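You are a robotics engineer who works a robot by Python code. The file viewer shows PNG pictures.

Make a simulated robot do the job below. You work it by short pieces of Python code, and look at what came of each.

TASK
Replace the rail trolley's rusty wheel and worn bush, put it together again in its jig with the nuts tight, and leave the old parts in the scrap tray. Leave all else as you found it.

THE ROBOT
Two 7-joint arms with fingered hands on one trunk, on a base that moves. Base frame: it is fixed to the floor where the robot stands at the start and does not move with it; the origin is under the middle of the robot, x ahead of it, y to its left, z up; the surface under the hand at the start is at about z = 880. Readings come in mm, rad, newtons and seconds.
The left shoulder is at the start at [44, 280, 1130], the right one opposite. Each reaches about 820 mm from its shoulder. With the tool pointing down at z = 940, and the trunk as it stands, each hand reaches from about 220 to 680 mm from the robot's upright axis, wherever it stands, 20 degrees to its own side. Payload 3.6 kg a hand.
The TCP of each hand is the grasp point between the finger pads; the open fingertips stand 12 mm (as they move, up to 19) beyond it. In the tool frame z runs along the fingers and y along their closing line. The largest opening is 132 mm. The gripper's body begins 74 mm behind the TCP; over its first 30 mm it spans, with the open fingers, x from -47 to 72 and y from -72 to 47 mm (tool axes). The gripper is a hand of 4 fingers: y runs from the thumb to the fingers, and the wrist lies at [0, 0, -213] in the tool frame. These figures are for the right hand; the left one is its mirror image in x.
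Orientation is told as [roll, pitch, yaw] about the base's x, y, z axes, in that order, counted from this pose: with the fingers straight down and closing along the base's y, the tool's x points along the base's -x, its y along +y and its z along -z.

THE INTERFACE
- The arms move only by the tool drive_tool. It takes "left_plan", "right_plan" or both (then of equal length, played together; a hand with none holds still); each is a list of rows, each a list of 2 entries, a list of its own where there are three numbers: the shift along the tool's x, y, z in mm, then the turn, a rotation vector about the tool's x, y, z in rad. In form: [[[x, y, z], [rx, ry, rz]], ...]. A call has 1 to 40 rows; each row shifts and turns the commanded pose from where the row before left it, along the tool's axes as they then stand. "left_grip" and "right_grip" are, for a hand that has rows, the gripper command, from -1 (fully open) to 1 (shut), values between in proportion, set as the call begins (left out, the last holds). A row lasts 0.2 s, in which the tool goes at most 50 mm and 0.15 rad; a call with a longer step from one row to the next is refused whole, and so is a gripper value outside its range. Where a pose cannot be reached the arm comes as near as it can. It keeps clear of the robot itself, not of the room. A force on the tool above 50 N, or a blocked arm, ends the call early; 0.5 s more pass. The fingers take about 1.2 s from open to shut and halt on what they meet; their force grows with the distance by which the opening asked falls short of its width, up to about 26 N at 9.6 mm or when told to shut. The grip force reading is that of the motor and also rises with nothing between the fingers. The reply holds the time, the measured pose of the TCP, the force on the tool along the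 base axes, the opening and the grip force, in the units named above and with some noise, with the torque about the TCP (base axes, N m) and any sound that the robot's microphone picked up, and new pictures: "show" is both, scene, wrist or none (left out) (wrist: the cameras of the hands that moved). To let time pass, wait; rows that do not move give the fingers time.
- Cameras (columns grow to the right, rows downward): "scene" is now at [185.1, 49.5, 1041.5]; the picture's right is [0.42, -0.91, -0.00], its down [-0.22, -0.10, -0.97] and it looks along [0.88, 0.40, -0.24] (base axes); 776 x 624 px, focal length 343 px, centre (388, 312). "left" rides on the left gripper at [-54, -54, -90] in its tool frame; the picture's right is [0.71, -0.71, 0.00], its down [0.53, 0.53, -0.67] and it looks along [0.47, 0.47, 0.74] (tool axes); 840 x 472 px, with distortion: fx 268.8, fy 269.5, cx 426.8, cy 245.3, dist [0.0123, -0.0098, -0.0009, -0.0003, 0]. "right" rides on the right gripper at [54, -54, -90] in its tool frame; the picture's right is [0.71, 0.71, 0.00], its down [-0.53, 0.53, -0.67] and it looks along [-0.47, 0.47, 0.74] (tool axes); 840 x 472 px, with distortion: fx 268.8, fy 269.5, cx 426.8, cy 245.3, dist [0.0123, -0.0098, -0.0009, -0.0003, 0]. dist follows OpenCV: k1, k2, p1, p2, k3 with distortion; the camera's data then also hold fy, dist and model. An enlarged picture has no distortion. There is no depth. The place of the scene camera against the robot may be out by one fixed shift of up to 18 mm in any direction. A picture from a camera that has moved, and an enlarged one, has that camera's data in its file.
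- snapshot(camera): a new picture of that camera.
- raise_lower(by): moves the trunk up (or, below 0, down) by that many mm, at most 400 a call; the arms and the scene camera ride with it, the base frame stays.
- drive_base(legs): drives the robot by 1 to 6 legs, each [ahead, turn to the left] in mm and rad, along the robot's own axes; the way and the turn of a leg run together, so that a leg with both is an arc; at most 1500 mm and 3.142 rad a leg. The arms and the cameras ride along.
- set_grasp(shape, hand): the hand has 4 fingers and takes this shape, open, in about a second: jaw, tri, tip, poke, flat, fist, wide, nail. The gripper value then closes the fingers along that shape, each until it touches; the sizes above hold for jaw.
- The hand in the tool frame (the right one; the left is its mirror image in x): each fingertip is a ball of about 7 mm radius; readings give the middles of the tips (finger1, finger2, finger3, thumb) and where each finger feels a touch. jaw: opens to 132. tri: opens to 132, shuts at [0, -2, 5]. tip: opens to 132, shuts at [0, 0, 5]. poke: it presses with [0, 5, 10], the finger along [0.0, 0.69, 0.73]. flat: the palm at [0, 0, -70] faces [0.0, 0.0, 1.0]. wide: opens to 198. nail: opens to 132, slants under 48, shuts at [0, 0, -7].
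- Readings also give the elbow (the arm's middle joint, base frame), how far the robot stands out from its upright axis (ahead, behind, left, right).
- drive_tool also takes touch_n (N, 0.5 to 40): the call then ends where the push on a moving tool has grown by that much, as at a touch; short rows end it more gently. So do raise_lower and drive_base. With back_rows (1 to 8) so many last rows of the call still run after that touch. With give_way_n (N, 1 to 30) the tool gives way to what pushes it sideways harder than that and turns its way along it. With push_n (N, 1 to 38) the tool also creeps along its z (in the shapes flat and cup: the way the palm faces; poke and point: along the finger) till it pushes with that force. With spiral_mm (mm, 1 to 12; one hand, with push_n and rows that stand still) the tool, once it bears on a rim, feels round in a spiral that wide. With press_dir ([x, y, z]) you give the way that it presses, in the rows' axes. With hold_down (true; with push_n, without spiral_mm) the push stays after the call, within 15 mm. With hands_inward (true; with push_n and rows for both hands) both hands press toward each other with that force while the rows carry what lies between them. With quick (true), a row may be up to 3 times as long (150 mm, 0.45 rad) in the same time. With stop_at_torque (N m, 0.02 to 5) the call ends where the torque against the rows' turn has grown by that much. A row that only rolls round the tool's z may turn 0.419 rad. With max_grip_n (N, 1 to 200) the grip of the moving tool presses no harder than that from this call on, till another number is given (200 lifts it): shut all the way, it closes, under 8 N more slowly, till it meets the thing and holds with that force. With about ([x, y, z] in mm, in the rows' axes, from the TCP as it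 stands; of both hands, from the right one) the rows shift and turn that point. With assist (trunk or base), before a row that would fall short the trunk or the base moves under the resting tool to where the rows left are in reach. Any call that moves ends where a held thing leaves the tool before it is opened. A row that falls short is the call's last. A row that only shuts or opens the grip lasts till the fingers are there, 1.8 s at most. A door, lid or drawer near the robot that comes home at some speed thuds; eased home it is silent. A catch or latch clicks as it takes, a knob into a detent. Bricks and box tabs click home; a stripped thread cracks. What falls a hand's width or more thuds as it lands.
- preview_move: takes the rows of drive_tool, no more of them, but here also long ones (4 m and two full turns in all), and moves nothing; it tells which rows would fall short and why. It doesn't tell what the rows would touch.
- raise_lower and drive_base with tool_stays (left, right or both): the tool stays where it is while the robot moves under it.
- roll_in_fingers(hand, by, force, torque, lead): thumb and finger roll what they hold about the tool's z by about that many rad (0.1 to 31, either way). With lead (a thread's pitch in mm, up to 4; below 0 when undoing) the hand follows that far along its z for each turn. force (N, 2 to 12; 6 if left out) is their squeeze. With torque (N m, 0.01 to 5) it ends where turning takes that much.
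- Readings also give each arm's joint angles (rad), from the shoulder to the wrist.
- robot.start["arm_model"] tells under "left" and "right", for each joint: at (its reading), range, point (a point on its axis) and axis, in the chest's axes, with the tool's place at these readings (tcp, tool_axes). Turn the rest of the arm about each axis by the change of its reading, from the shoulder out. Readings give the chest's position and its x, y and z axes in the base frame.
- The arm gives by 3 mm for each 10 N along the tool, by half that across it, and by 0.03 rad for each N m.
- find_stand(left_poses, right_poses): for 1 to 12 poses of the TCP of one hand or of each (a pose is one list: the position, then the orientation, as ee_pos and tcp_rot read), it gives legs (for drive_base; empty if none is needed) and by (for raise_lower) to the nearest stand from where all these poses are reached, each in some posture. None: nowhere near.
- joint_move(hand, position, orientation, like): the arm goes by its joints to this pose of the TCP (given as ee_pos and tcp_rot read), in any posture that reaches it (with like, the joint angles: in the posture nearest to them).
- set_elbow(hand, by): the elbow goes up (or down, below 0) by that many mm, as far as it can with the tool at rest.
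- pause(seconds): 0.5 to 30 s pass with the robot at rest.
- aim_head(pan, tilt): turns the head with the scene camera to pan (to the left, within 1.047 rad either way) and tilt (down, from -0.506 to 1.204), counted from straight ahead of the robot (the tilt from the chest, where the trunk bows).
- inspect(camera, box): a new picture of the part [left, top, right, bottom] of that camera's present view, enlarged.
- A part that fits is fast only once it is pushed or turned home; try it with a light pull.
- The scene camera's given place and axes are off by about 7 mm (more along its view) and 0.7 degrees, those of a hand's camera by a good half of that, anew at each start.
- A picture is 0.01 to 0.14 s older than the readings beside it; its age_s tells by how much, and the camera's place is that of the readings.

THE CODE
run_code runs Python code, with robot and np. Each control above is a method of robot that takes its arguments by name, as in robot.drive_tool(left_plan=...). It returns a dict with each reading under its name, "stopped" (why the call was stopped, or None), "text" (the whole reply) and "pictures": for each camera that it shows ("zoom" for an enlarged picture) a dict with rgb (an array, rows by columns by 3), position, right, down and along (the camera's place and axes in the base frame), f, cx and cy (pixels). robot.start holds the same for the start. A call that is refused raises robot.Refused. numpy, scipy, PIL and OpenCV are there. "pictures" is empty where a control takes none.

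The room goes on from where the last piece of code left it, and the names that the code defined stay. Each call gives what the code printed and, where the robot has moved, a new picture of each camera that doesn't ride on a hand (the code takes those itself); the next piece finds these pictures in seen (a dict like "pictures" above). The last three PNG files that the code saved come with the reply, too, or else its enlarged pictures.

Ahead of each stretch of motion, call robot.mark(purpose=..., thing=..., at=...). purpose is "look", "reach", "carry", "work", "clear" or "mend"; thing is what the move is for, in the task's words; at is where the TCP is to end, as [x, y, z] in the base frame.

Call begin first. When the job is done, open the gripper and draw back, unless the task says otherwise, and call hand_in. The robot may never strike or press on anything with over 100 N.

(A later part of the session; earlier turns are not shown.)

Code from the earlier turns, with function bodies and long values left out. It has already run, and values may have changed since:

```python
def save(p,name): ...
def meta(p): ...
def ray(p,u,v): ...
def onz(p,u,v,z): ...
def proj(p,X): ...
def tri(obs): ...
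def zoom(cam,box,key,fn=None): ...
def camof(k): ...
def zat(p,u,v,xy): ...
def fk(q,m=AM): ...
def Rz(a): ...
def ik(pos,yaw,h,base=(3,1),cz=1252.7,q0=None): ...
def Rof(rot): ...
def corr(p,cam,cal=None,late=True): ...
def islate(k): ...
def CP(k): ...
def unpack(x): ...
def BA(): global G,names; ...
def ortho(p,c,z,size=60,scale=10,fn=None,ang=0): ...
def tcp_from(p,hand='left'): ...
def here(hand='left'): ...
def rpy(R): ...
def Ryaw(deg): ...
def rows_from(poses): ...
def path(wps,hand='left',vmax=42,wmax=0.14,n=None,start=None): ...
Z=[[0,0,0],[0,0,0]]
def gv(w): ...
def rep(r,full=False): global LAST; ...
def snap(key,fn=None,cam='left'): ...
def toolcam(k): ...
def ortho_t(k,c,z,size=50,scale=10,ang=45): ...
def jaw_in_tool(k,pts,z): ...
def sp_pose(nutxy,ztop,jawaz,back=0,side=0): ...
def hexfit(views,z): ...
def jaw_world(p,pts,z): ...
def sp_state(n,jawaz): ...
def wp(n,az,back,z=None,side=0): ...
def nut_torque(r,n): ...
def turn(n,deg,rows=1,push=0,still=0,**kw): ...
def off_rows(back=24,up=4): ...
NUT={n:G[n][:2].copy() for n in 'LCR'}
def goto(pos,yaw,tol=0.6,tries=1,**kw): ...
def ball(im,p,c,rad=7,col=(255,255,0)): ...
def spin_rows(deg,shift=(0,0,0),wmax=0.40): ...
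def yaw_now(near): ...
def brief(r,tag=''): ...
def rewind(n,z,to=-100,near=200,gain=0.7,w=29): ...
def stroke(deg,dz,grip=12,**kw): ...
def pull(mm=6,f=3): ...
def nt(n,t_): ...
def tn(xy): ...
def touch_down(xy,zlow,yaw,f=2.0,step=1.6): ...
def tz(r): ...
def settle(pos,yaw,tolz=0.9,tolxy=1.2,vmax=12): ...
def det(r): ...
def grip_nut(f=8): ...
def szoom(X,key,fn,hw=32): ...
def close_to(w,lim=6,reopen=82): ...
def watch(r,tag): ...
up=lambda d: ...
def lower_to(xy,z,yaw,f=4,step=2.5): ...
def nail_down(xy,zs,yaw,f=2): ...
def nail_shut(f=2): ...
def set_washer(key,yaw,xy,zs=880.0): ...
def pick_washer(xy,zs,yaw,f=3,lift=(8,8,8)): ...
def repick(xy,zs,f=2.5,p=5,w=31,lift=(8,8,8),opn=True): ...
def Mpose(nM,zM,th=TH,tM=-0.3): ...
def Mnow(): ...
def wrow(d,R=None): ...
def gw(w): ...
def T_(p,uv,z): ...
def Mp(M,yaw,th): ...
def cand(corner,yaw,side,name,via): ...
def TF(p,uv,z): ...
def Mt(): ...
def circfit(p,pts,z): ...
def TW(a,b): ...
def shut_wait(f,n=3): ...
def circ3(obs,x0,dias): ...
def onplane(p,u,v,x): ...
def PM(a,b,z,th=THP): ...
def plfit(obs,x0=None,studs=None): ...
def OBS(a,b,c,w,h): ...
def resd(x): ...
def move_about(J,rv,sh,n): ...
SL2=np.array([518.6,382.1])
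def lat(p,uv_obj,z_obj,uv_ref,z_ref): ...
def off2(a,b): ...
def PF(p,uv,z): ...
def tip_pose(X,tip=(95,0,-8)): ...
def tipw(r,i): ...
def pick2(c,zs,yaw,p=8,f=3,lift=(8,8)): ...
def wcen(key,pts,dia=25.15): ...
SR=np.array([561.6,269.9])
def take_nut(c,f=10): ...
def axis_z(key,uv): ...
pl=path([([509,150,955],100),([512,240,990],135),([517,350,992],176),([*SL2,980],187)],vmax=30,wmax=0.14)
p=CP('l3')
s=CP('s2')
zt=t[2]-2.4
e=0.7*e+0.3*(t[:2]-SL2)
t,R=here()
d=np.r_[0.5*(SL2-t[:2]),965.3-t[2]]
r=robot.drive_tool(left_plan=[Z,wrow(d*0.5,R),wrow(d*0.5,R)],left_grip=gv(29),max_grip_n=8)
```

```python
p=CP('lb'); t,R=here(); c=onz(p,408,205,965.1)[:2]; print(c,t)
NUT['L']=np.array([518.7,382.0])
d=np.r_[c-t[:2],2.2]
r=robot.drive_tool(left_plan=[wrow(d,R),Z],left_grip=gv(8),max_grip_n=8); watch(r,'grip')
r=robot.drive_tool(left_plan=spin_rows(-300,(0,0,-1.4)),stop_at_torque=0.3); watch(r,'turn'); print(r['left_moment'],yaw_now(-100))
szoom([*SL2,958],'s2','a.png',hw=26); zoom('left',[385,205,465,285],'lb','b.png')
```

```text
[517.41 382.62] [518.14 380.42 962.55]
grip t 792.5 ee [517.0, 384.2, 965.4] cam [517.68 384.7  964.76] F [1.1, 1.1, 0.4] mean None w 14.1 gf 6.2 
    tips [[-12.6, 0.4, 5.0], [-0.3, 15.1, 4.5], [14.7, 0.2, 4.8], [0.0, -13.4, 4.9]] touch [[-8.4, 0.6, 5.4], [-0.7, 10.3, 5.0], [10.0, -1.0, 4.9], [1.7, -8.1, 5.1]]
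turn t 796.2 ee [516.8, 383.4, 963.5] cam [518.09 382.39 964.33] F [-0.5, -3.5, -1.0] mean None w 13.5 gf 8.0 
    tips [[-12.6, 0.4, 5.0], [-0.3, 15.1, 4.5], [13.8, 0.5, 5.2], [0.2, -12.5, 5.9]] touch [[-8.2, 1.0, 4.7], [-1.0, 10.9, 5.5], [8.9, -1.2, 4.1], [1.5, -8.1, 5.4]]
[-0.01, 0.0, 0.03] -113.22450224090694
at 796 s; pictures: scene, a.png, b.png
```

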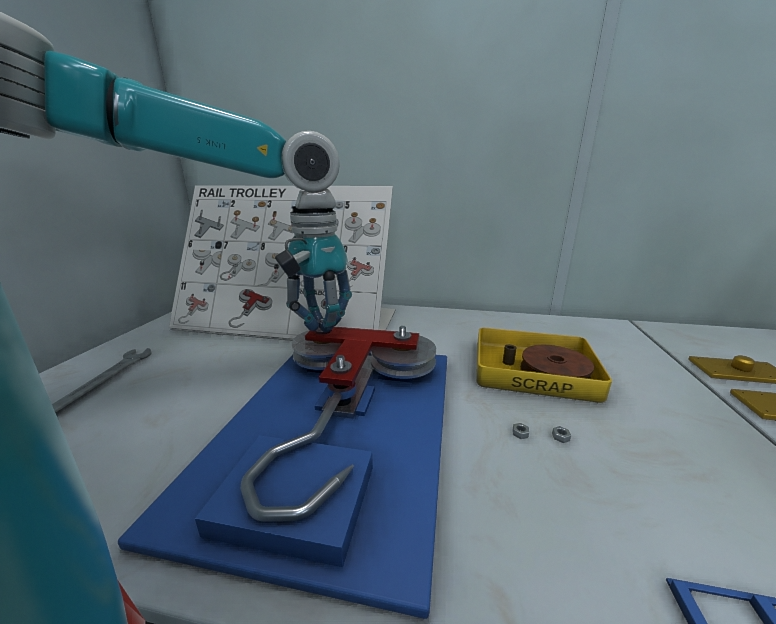

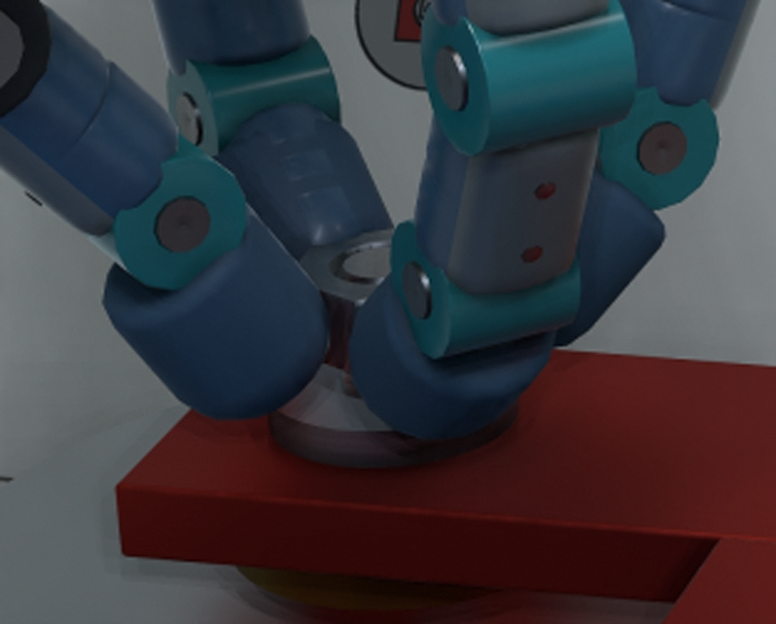

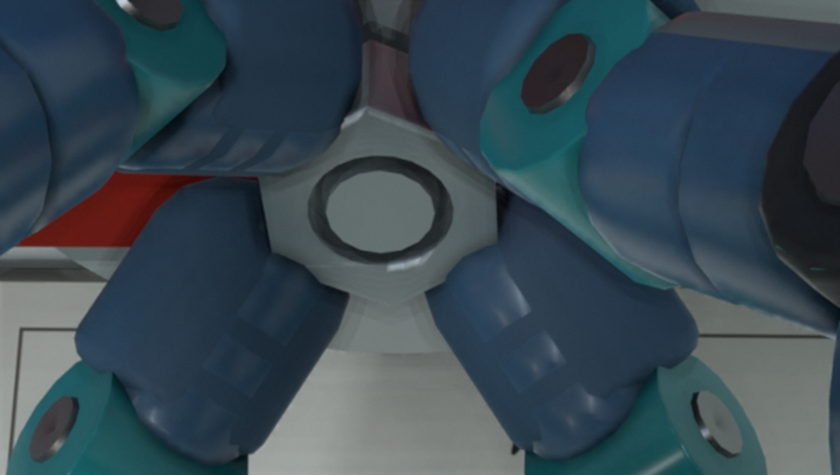

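```python
def cyc(key,z,deg=-300,dz=-1.25,to=187,f=8,tq=0.25,gain=0.6):
    t,R=here(); sh=np.r_[(NUT[key]-t[:2])*gain,(z-t[2])*0.8]
    r=robot.drive_tool(left_plan=[Z]+spin_rows(to-yaw_now(-100),sh),left_grip=gv(29),max_grip_n=f); brief(r,'back')
    zoom('left',[385,205,465,285],'lb','b.png'); szoom([*NUT[key],958],'s2','a.png',hw=26)
    r=robot.drive_tool(left_plan=[Z],left_grip=gv(8),max_grip_n=f); print('   grip w',r['left_grip_width'],'gf',r['left_finger_force'],'touch',tz(r),'F',r['left_force'])
    r=robot.drive_tool(left_plan=spin_rows(deg,(0,0,dz)),stop_at_torque=tq); brief(r,'turn'); print('   touch',tz(r),'yaw',round(yaw_now(0)))
    return r
r=cyc('L',964.8); r=cyc('L',964.0,dz=-0.8)
zoom('left',[385,205,465,285],'lc','c.png')
```

```text
back t 801.5 [516.39 385.33 963.61] [   0.1    0.  -172.4] F [0.0, -0.4, 0.5] Mz -0.01 w 28.9 gf 0.1  
   grip w 12.5 gf 7.9 touch (4, 5.2) F [0.9, 0.9, -0.3]
turn t 806.3 [517.14 382.38 962.07] [   0.    -0.1 -112.9] F [-1.2, -1.0, -0.2] Mz 0.02 w 13.4 gf 8.6  
   touch (4, 5.0) yaw -113
back t 810.7 [519.75 383.27 962.67] [   0.3   -0.1 -172.6] F [-0.2, 0.1, -0.1] Mz -0.02 w 27.5 gf 0.0  
   grip w 13.2 gf 5.6 touch (4, 5.8) F [-1.7, -0.7, 0.2]
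turn t 815.3 [517.82 382.96 963.57] [   0.1   -0.3 -113. ] F [-1.5, -2.7, -0.2] Mz 0.0 w 13.7 gf 5.6  
   touch (4, 6.0) yaw -113
at 815 s; pictures: scene, b.png, a.png, c.png
```

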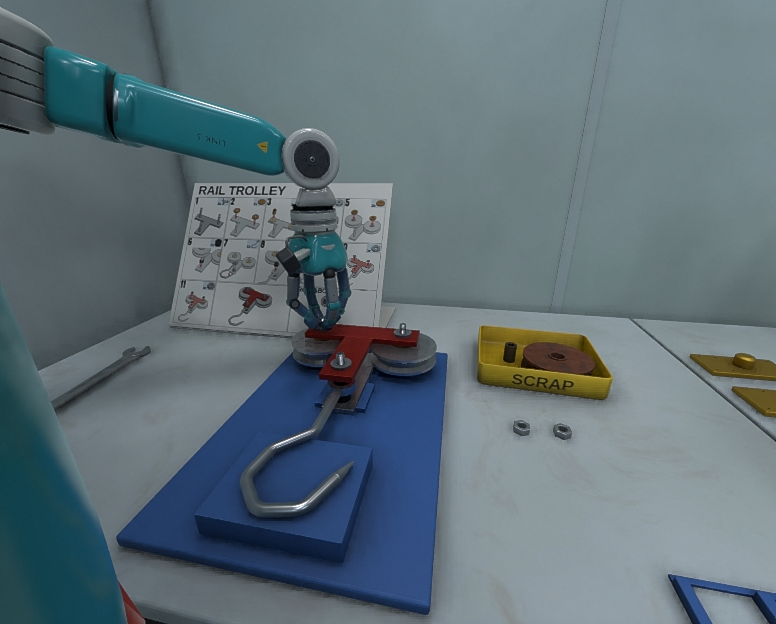

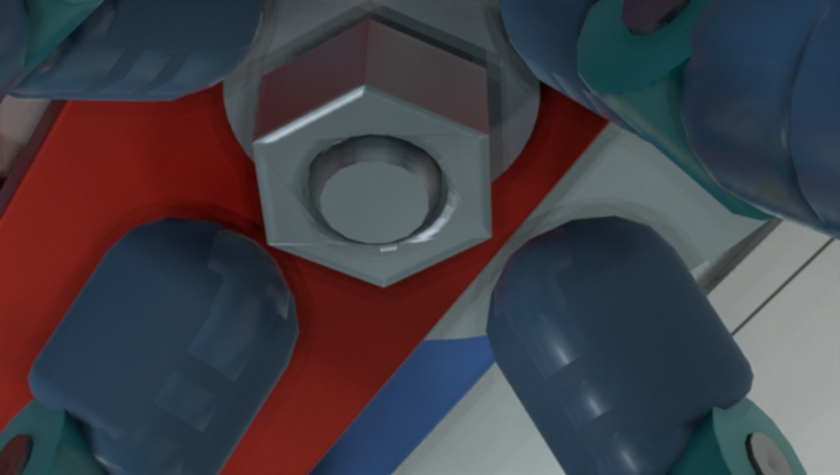

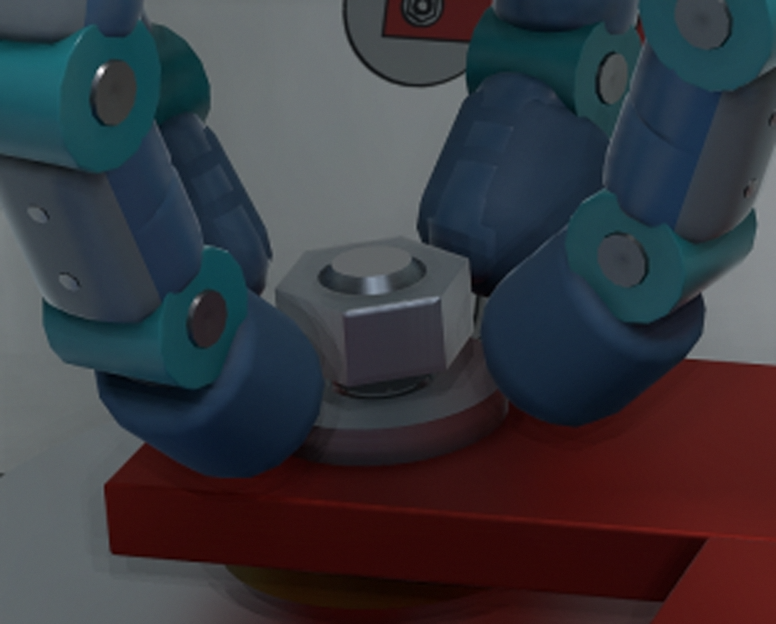

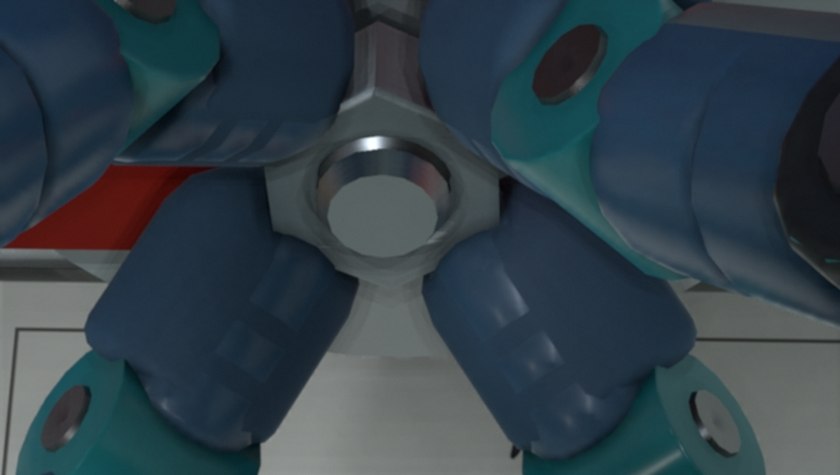

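```python
r=cyc('L',963.2,dz=-0.8)
if r['stopped'] is None and tz(r)[0]>=3: r=cyc('L',962.6,dz=-0.6)
zoom('left',[385,205,465,285],'lc','c.png')
```

```text
back t 819.8 [518.99 383.41 963.44] [   0.     0.1 -172.5] F [0.4, 0.7, 0.0] Mz 0.01 w 29.1 gf 0.1  
   grip w 14.8 gf 8.1 touch (4, 5.0) F [-1.6, -0.3, 0.6]
turn t 824.4 [518.56 381.71 962.96] [  -0.    -0.3 -112.8] F [-0.2, -2.1, -0.2] Mz 0.0 w 14.7 gf 8.1  
   touch (4, 4.9) yaw -113
back t 828.8 [518.81 383.55 961.72] [   0.1   -0.1 -172.9] F [-0.2, -0.3, 0.1] Mz 0.01 w 29.5 gf 0.1  
   grip w 12.4 gf 8.3 touch (4, 7.9) F [0.0, 1.5, 0.0]
turn t 833.6 [518.08 382.1  960.62] [  -0.    -0.3 -112.9] F [-2.9, 2.3, 0.0] Mz 0.16 w 12.5 gf 7.8  
   touch (4, 7.2) yaw -113
at 834 s; pictures: scene, b.png, a.png, c.png
```

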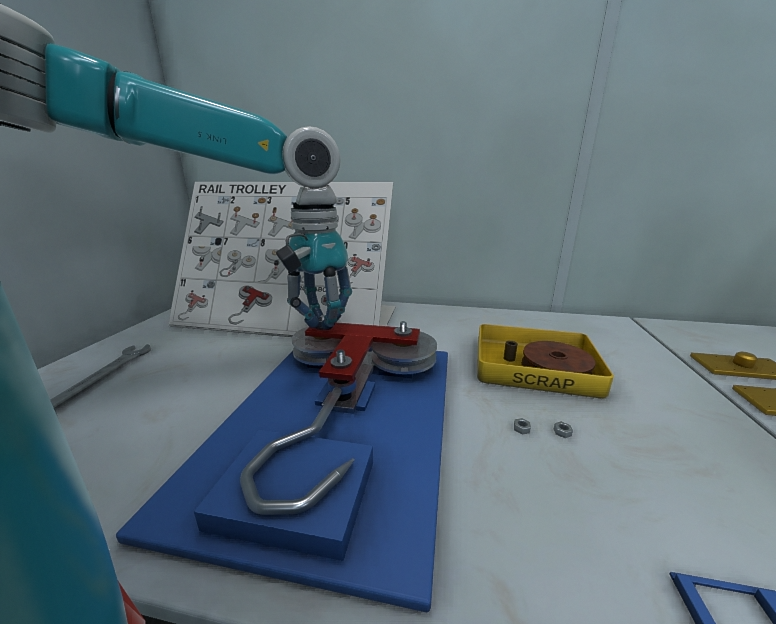

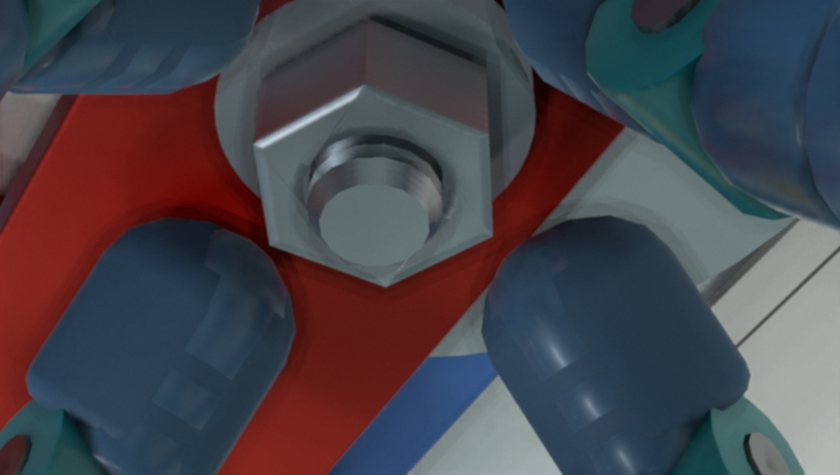

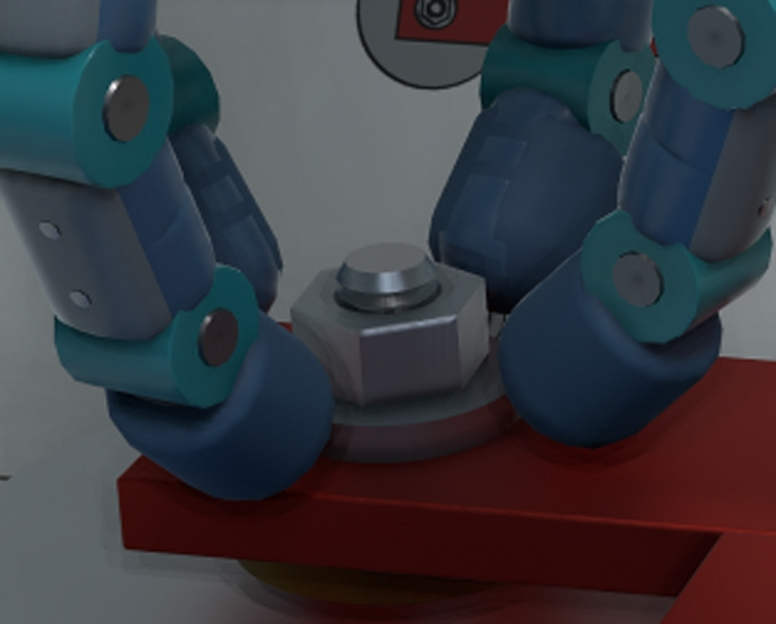

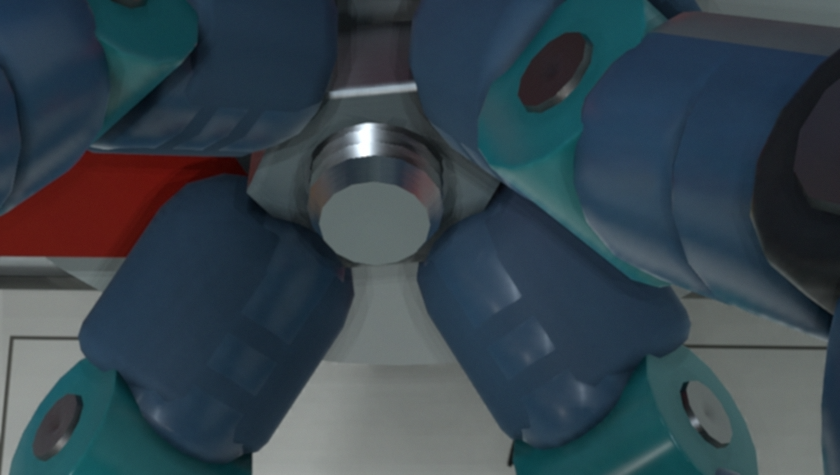

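```python
robot.mark(purpose='clear',thing='nut',at=[519,382,990])
r=robot.drive_tool(left_plan=[Z],left_grip=gv(30),max_grip_n=10); brief(r,'open')
szoom([*SL2,958],'s2','a.png',hw=22); zoom('left',[385,205,465,285],'lb','b.png')
```

```text
open t 835.1 [519.9  382.81 960.81] [   0.    -0.5 -113. ] F [-0.59, 0.87, 4.24] Mz -0.04 w 30.1 gf 0.2
at 835 s; pictures: scene, a.png, b.png
```

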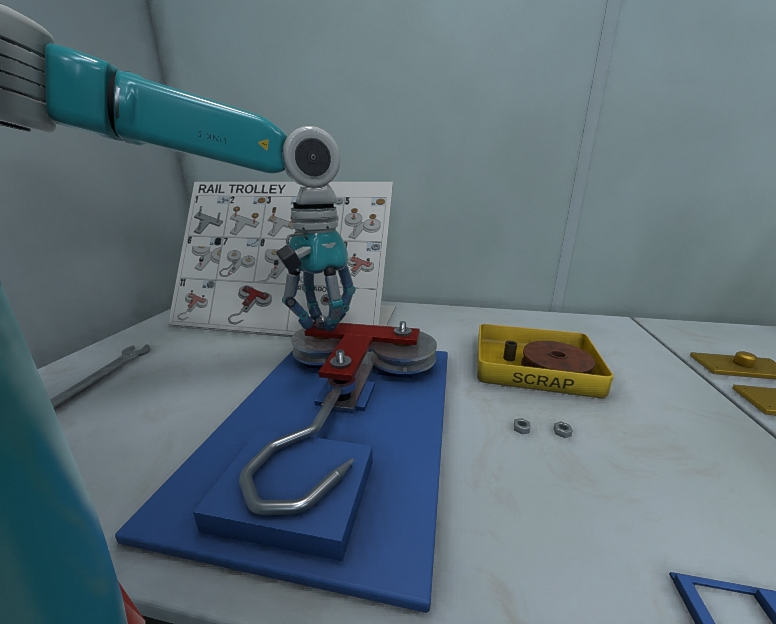

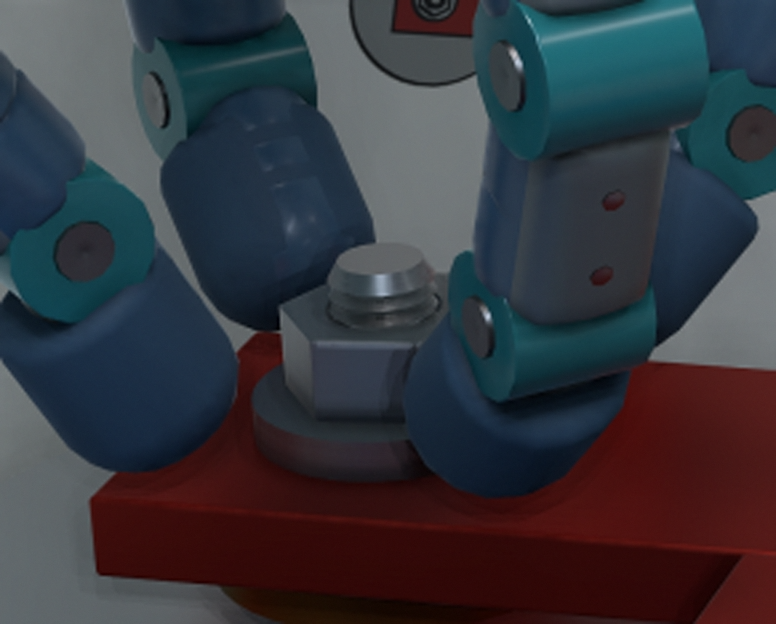

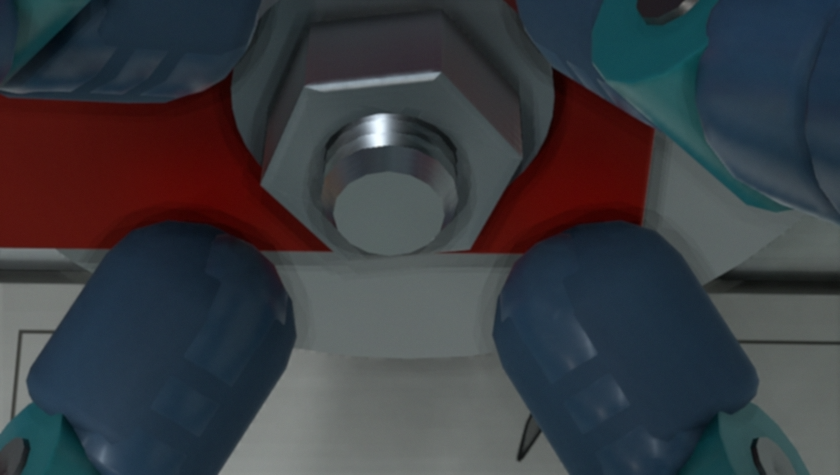

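```python
def pathz(wps,vmax=36,wmax=0.27):
    t,R=here(); e=rpy(R); rows=path([(w[0],w[1],e[0],e[1]) for w in wps],vmax=vmax,wmax=wmax)
    return [[sh,[0,0,rv[2]]] for sh,rv in rows]
def goto_nut(c,yaw):
    t,R=here(); y0=yaw_now(-60)
    robot.mark(purpose='reach',thing='nut',at=[round(c[0]),round(c[1]),891])
    mid=0.55*t[:2]+0.45*c
    pl=pathz([([t[0],t[1],982],y0+5),([*(0.8*t[:2]+0.2*c),997],y0+0.25*(yaw-y0)),([*(0.15*t[:2]+0.85*c),975],y0+0.85*(yaw-y0)),([*c,935],yaw),([*c,908],yaw)])
    print(len(pl)); r=robot.drive_tool(left_plan=pl+[Z],left_grip=gv(30),max_grip_n=10); watch(r,'pre'); print(np.degrees(rpy(here()[1])))
    zoom('left',[375,160,475,270],'l3','a.png'); return r
r=goto_nut(np.array([527.3,90.0]),60.2); szoom([*SL2,958],'s2','b.png',hw=22)
```

```text
15
Traceback (most recent call last):
  File "code248", line 11, in <module>
    r=goto_nut(np.array([527.3,90.0]),60.2); szoom([*SL2,958],'s2','b.png',hw=22)
  File "code248", line 9, in goto_nut
    print(len(pl)); r=robot.drive_tool(left_plan=pl+[Z],left_grip=gv(30),max_grip_n=10); watch(r,'pre'); print(np.degrees(rpy(here()[1])))
                      ~~~~~~~~~~~~~~~~^^^^^^^^^^^^^^^^^^^^^^^^^^^^^^^^^^^^^^^^^^^^^^^^^
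Refused: row 2 steps farther than a row can; nothing moved
at 835 s; pictures: scene
```

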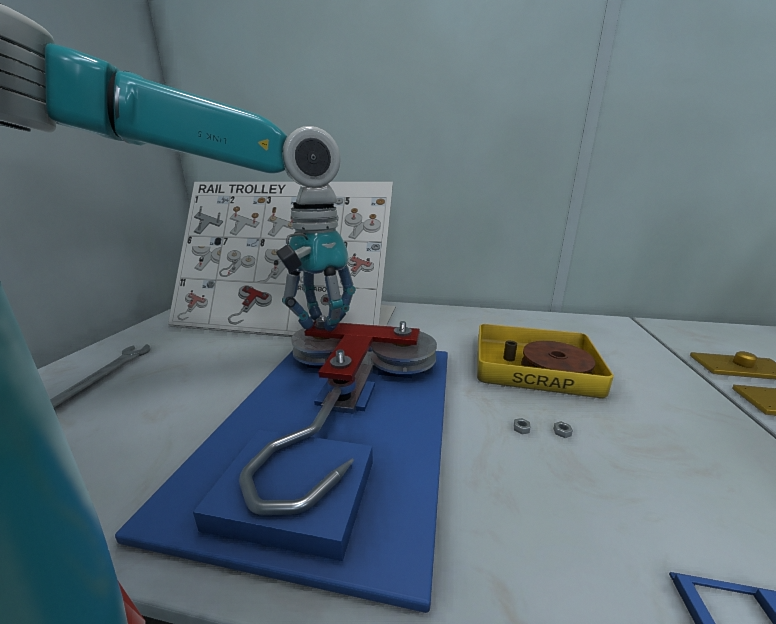

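```python
def goto_nut(c,yaw):
    t,R=here(); y0=yaw_now(-60)
    robot.mark(purpose='reach',thing='nut',at=[round(c[0]),round(c[1]),891])
    pl=path([([t[0],t[1],982],y0+6),([*(0.8*t[:2]+0.2*c),997],y0+0.27*(yaw-y0)),([*(0.15*t[:2]+0.85*c),975],y0+0.8*(yaw-y0)),([*c,935],yaw-5),([*c,908],yaw)],vmax=36,wmax=0.146)
    print(len(pl)); r=robot.drive_tool(left_plan=pl+[Z],left_grip=gv(29),max_grip_n=10); watch(r,'pre'); print(np.degrees(rpy(here()[1])))
    zoom('left',[375,160,475,270],'l3','a.png'); return r
r=goto_nut(np.array([527.3,90.0]),30.2); szoom([*SL2,958],'s2','b.png',hw=22)
```

```text
20
pre t 839.7 ee [525.4, 91.5, 907.9] cam [525.64  91.15 908.  ] F [-0.4, -0.5, 0.3] mean None w 29.3 gf 0.1 
    tips [[-21.2, -0.1, 4.9], [-0.2, 20.5, 4.6], [21.5, 0.1, 4.8], [-0.3, -21.7, 5.7]] touch None
[ 0.25 -0.25 30.12]
at 840 s; pictures: scene, a.png, b.png
```

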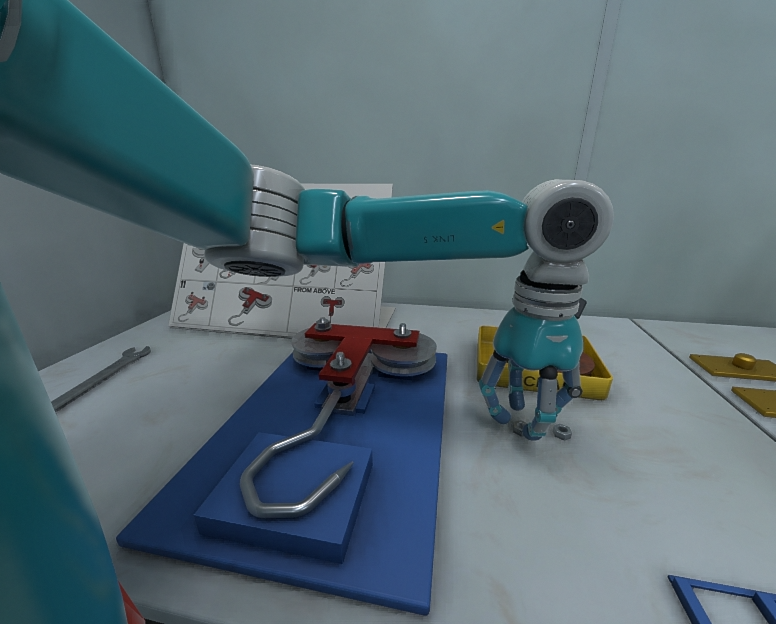

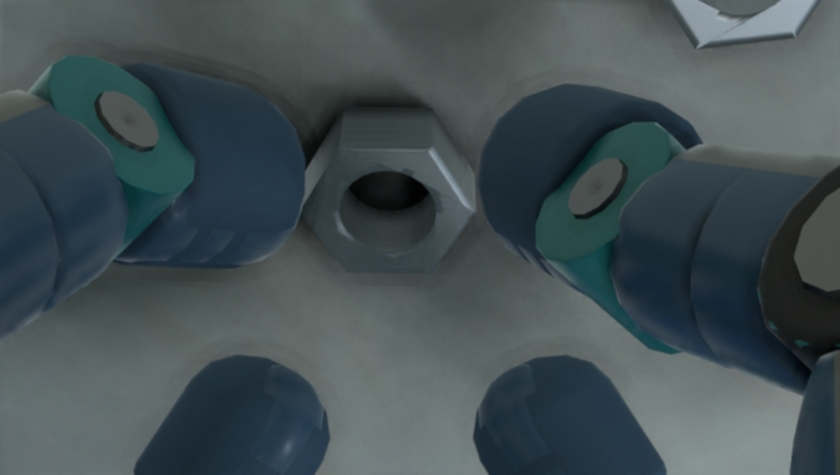

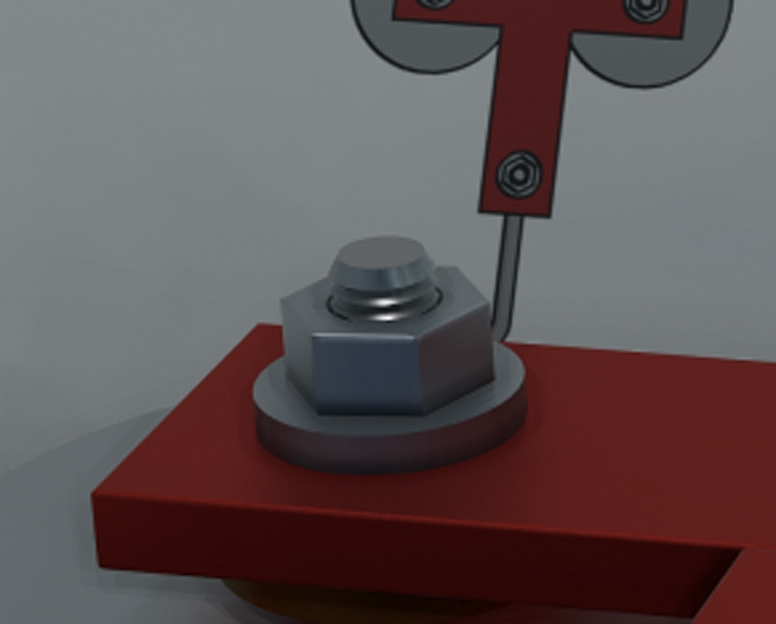

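```python
p=CP('l3'); c=onz(p,388.5,211,888)[:2]; print(c)
r=take_nut(c,f=9)
robot.mark(purpose='carry',thing='nut',at=[562,270,967])
r=robot.drive_tool(left_plan=[up(6),up(8),up(6)]); watch(r,'lift')
zoom('left',[385,205,465,285],'lc','c.png')
```

```text
[527.82  92.11]
press t 841.6 ee [528.8, 92.0, 893.2] cam [528.44  90.41 892.19] F [0.5, 0.0, 4.9] mean [0.18, -0.3, 4.53] w 30.2 gf 0.0 
    tips [[-21.2, -0.1, 4.9], [-0.2, 20.5, 4.6], [21.5, -0.1, 5.1], [0.5, -20.2, 4.7]] touch [None, None, [20.3, -0.2, 12.5], [1.1, -22.3, 12.4]]
shut t 842.5 ee [528.0, 92.7, 892.0] cam [528.5   92.05 891.33] F [0.0, 0.3, 1.0] mean [0.11, -0.24, 2.82] w 21.4 gf 9.0 
    tips [[-14.3, -0.3, 2.7], [0.7, 13.0, 2.5], [13.0, 0.0, 3.4], [0.2, -13.1, 2.8]] touch [[-10.0, -1.2, 2.4], [0.2, 8.5, 3.0], [8.9, 0.6, 2.9], [-1.0, -10.7, 5.1]]
lift t 843.5 ee [528.5, 91.7, 910.6] cam [528.39  92.47 910.63] F [-1.3, -0.6, -0.5] mean None w 20.6 gf 9.0 
    tips [[-14.3, -0.3, 2.7], [0.7, 13.0, 2.5], [13.0, 0.0, 3.4], [0.4, -13.4, 3.3]] touch [[-10.1, -1.1, 3.7], [0.4, 9.5, 2.6], [9.8, 0.8, 3.4], [-0.8, -9.3, 3.7]]
at 844 s; pictures: scene, b.png, c.png
```

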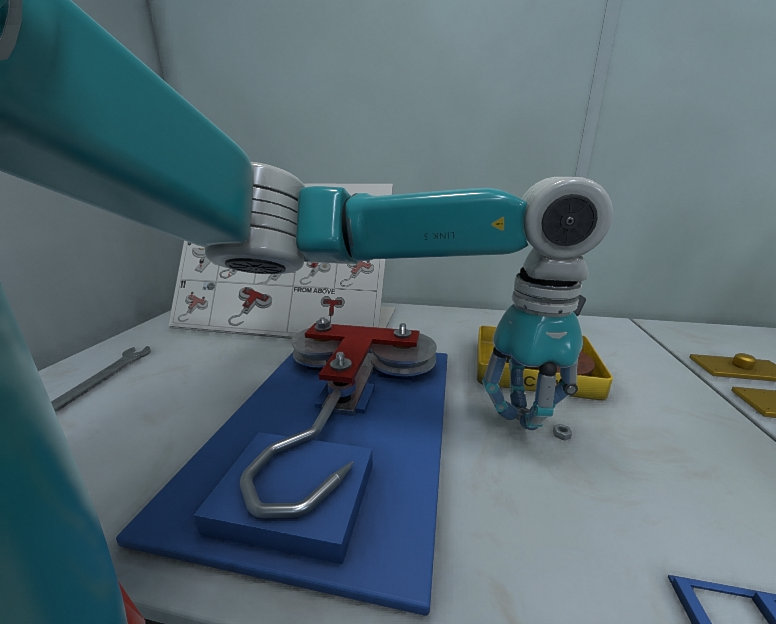

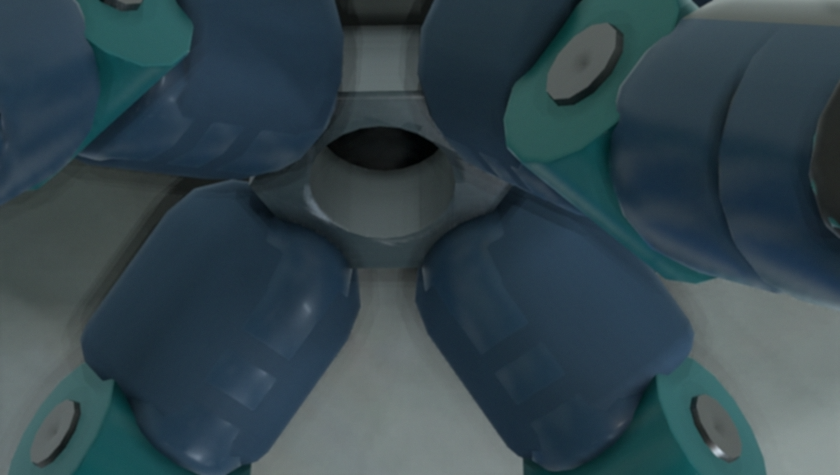

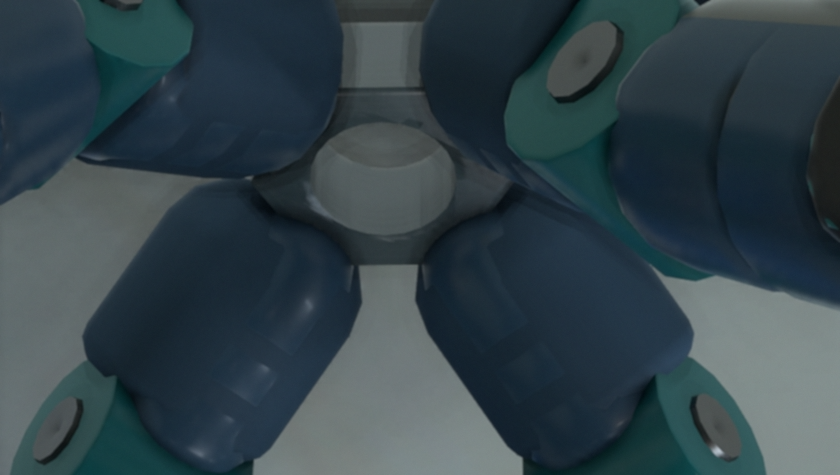

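```python
pl=path([([530,108,955],62),([542,175,988],115),([558,252,990],168),([*SR,980],187)],vmax=30,wmax=0.146)
print(len(pl),robot.preview_move(left_plan=pl)['text'][:200])
r=robot.drive_tool(left_plan=pl+[Z]); watch(r,'over'); print(r["left joints allow a turn about the tool's z of"])
zoom('left',[375,175,475,285],'l3','a.png'); szoom([*SR,965],'s2','b.png',hw=26)
```

```text
21 every row is in reach
left fingertips at the last pose, as now bent (base frame): [[547.0, 268.0, 977.0], [562.0, 257.0, 977.0], [574.0, 272.0, 977.0], [559.0, 283.0, 976.0]]
over t 848.4 ee [560.1, 271.4, 979.8] cam [561.02 269.66 979.99] F [0.0, 0.2, -0.2] mean None w 20.4 gf 9.1 
    tips [[-13.9, -0.3, 4.0], [0.0, 12.6, 4.5], [13.0, 0.0, 3.4], [0.4, -13.4, 3.3]] touch [[-10.1, -1.2, 4.4], [0.6, 9.3, 2.7], [8.2, 0.7, 2.8], [-0.9, -8.4, 4.4]]
[5.585, -0.524]
at 848 s; pictures: scene, a.png, b.png
```

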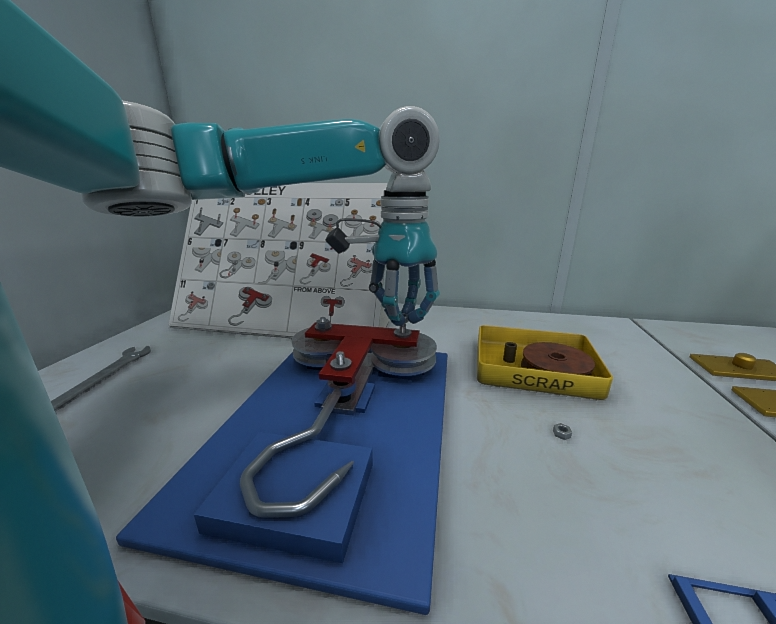

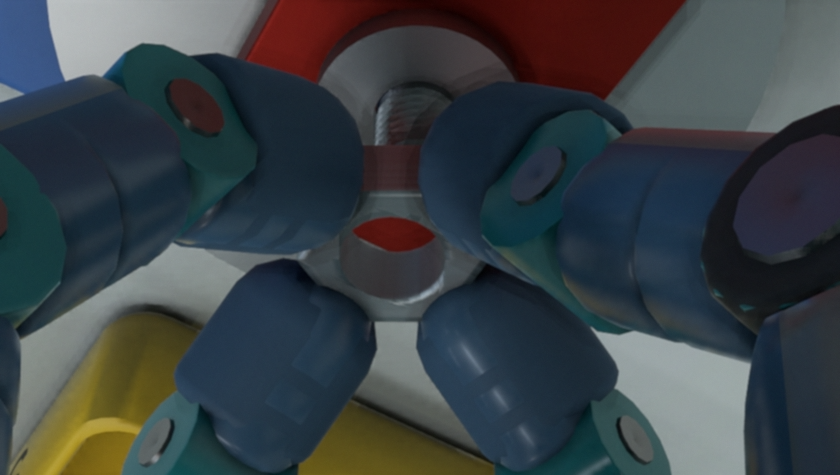

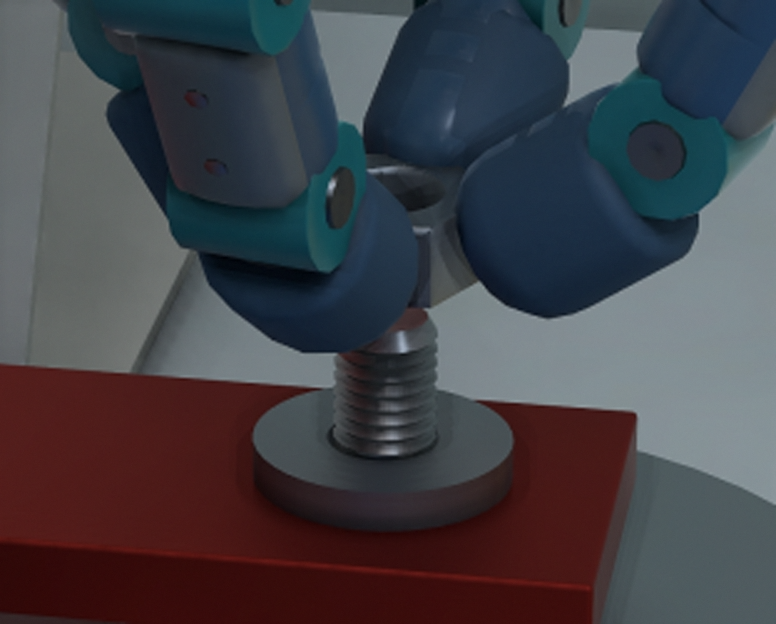

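```python
p=CP('l3'); s=CP('s2'); t,R=here(); zt=t[2]-2.6
e=off2(lat(p,(393,258),zt,(416,115),951),lat(s,(393,188),zt,(386,320),963.7)); print('nut-stud',e,t[:2]-SR)
r=robot.drive_tool(left_plan=[wrow([-e[0]*0.6,-e[1]*0.6,-2],R),wrow([-e[0]*0.4,-e[1]*0.4,-2],R)]+[wrow([0,0,-1.5],R)]*5,touch_n=3); watch(r,'low')
zoom('left',[375,175,475,285],'l3','a.png'); szoom([*SR,965],'s2','b.png',hw=26)
```

```text
nut-stud [-1.62 -1.42] [-0.58 -0.24]
low t 850.1 ee [563.5, 271.2, 967.5] cam [563.38 271.36 967.4 ] F [-1.2, 0.3, 0.0] mean None w 20.2 gf 9.3 
    tips [[-14.2, 0.1, 3.3], [-0.6, 12.7, 2.5], [13.0, 0.0, 3.4], [0.4, -13.4, 3.3]] touch [[-10.0, -1.1, 2.8], [1.0, 8.8, 3.4], [9.3, 0.1, 2.8], [-0.8, -9.0, 3.9]]
at 850 s; pictures: scene, a.png, b.png
```

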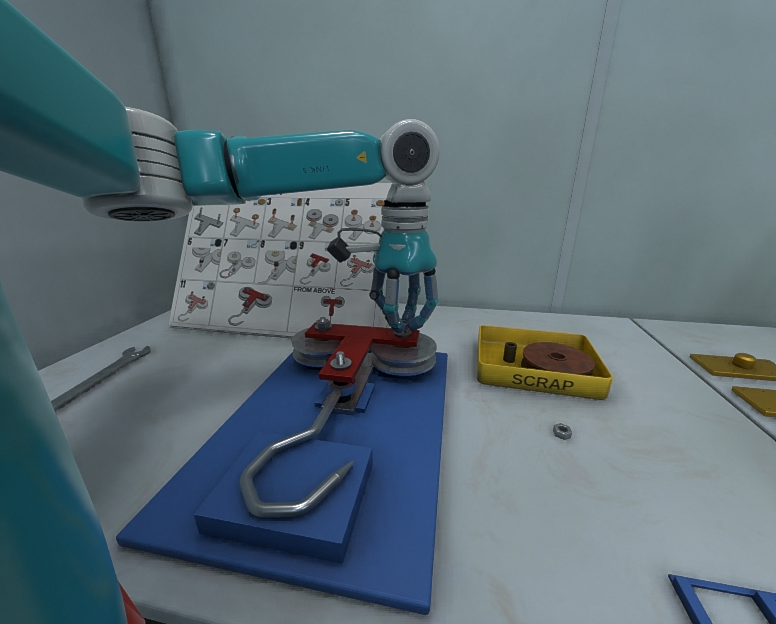

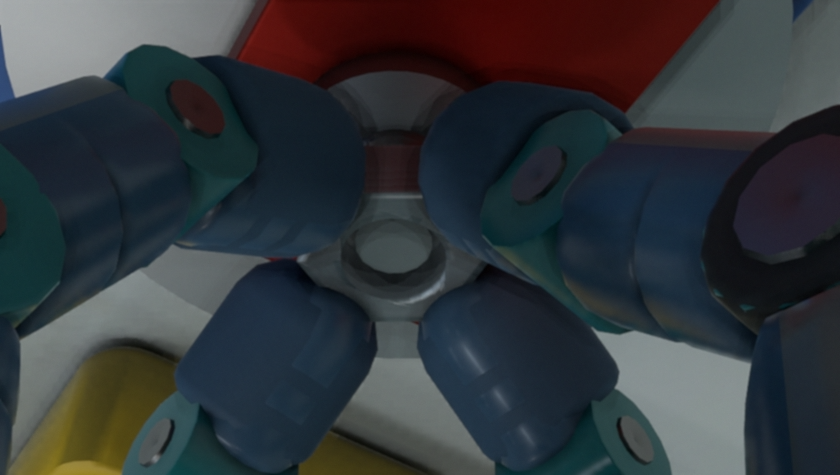

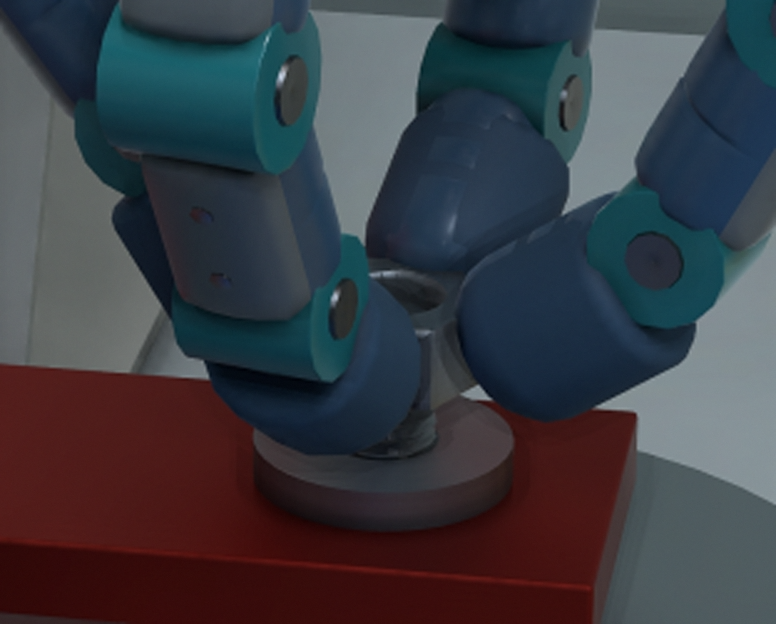

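```python
robot.mark(purpose='work',thing='nut',at=[562,270,963])
NUT['R']=np.array([562.0,270.3])
r=robot.drive_tool(left_plan=[up(-0.8)]+spin_rows(-300,(-0.4,-0.4,-1.4)),stop_at_torque=0.3,max_grip_n=8); watch(r,'turn'); print(r['left_moment'],yaw_now(-100))
szoom([*SR,958],'s2','a.png',hw=26); zoom('left',[385,205,465,285],'lb','b.png')
```

```text
turn t 853.7 ee [561.2, 271.7, 965.9] cam [562.63 271.94 965.72] F [0.0, 2.0, -0.9] mean None w 19.8 gf 8.1 
    tips [[-14.2, 0.1, 3.3], [-0.2, 13.3, 4.6], [13.3, -0.2, 3.8], [0.4, -13.4, 3.3]] touch [[-9.5, -1.9, 3.8], [0.7, 9.0, 4.2], [8.6, 1.1, 4.2], [-1.5, -8.8, 3.6]]
[0.0, 0.0, 0.01] -112.9916176448913
at 854 s; pictures: scene, a.png, b.png
```

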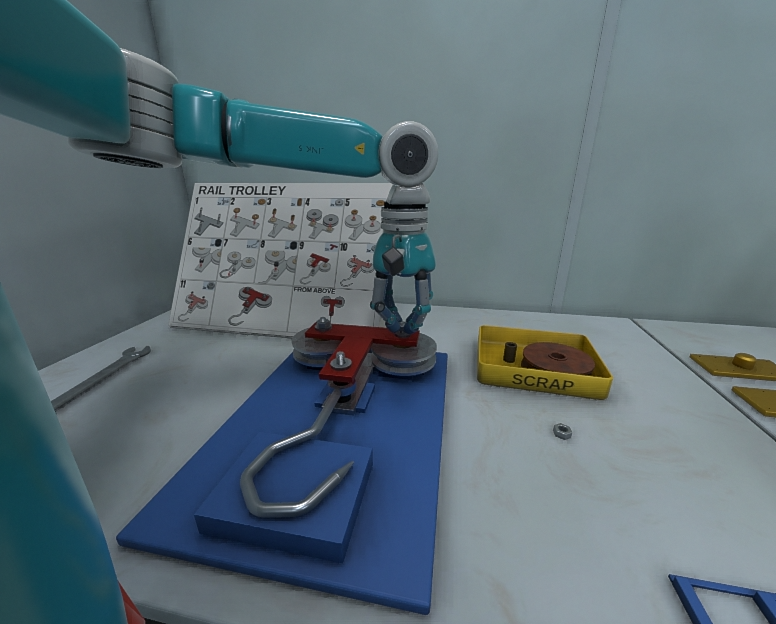

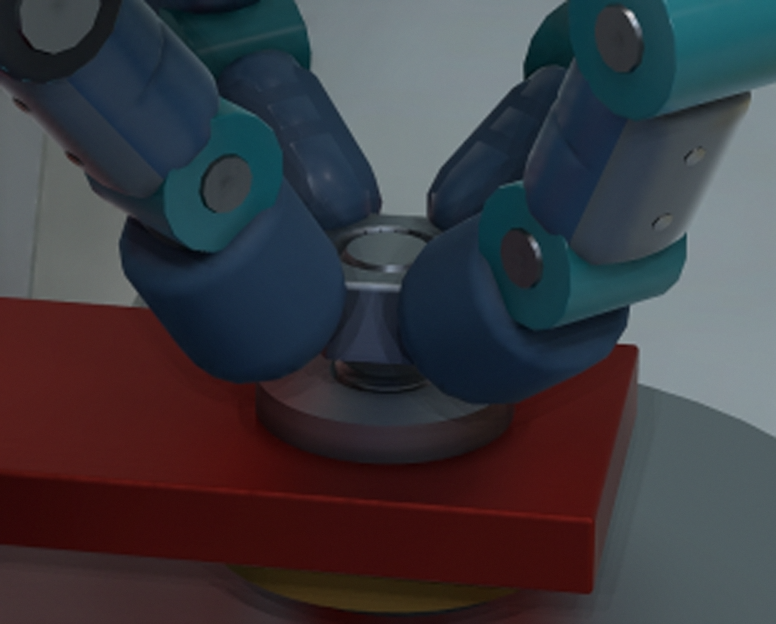

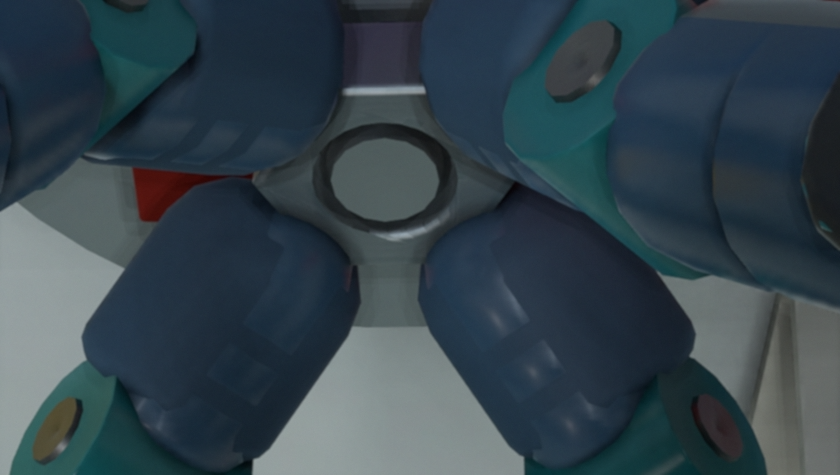

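```python
for z,dz in [(964.6,-1.25),(963.8,-0.9),(963.0,-0.8)]:
    r=cyc('R',z,dz=dz,tq=0.15)
    if r['stopped'] or tz(r)[0]<3: break
zoom('left',[385,205,465,285],'lc','c.png')
```

```text
back t 858.0 [562.74 271.21 965.43] [   0.2   -0.1 -172.8] F [1.0, 0.1, 0.0] Mz 0.03 w 28.9 gf 0.1  
   grip w 15.7 gf 8.3 touch (4, 5.1) F [-0.3, 2.2, 0.2]
turn t 862.6 [561.95 269.61 963.58] [  -0.    -0.1 -112.9] F [0.9, 3.5, 0.0] Mz 0.04 w 15.0 gf 8.0  
   touch (4, 4.4) yaw -113
back t 867.1 [562.67 270.09 963.54] [  -0.    -0.1 -172.9] F [-0.1, -0.3, 0.1] Mz 0.01 w 29.0 gf 0.1  
   grip w 16.3 gf 8.0 touch (4, 5.0) F [0.5, -1.0, 0.5]
turn t 871.6 [563.76 270.48 962.1 ] [   0.4    0.  -113.3] F [2.6, 1.3, 0.6] Mz 0.04 w 16.8 gf 8.7  
   touch (4, 5.2) yaw -113
back t 876.1 [560.88 270.85 964.65] [   0.1   -0.1 -172.5] F [0.2, -0.9, -0.5] Mz -0.05 w 30.6 gf 0.0  
   grip w 18.1 gf 6.4 touch (4, 4.5) F [0.3, 1.0, 1.0]
turn t 880.7 [563.38 269.53 961.95] [   0.2    0.1 -112.9] F [1.9, -1.1, 0.3] Mz 0.02 w 17.1 gf 8.1  
   touch (4, 4.1) yaw -113
at 881 s; pictures: scene, b.png, a.png, c.png
```

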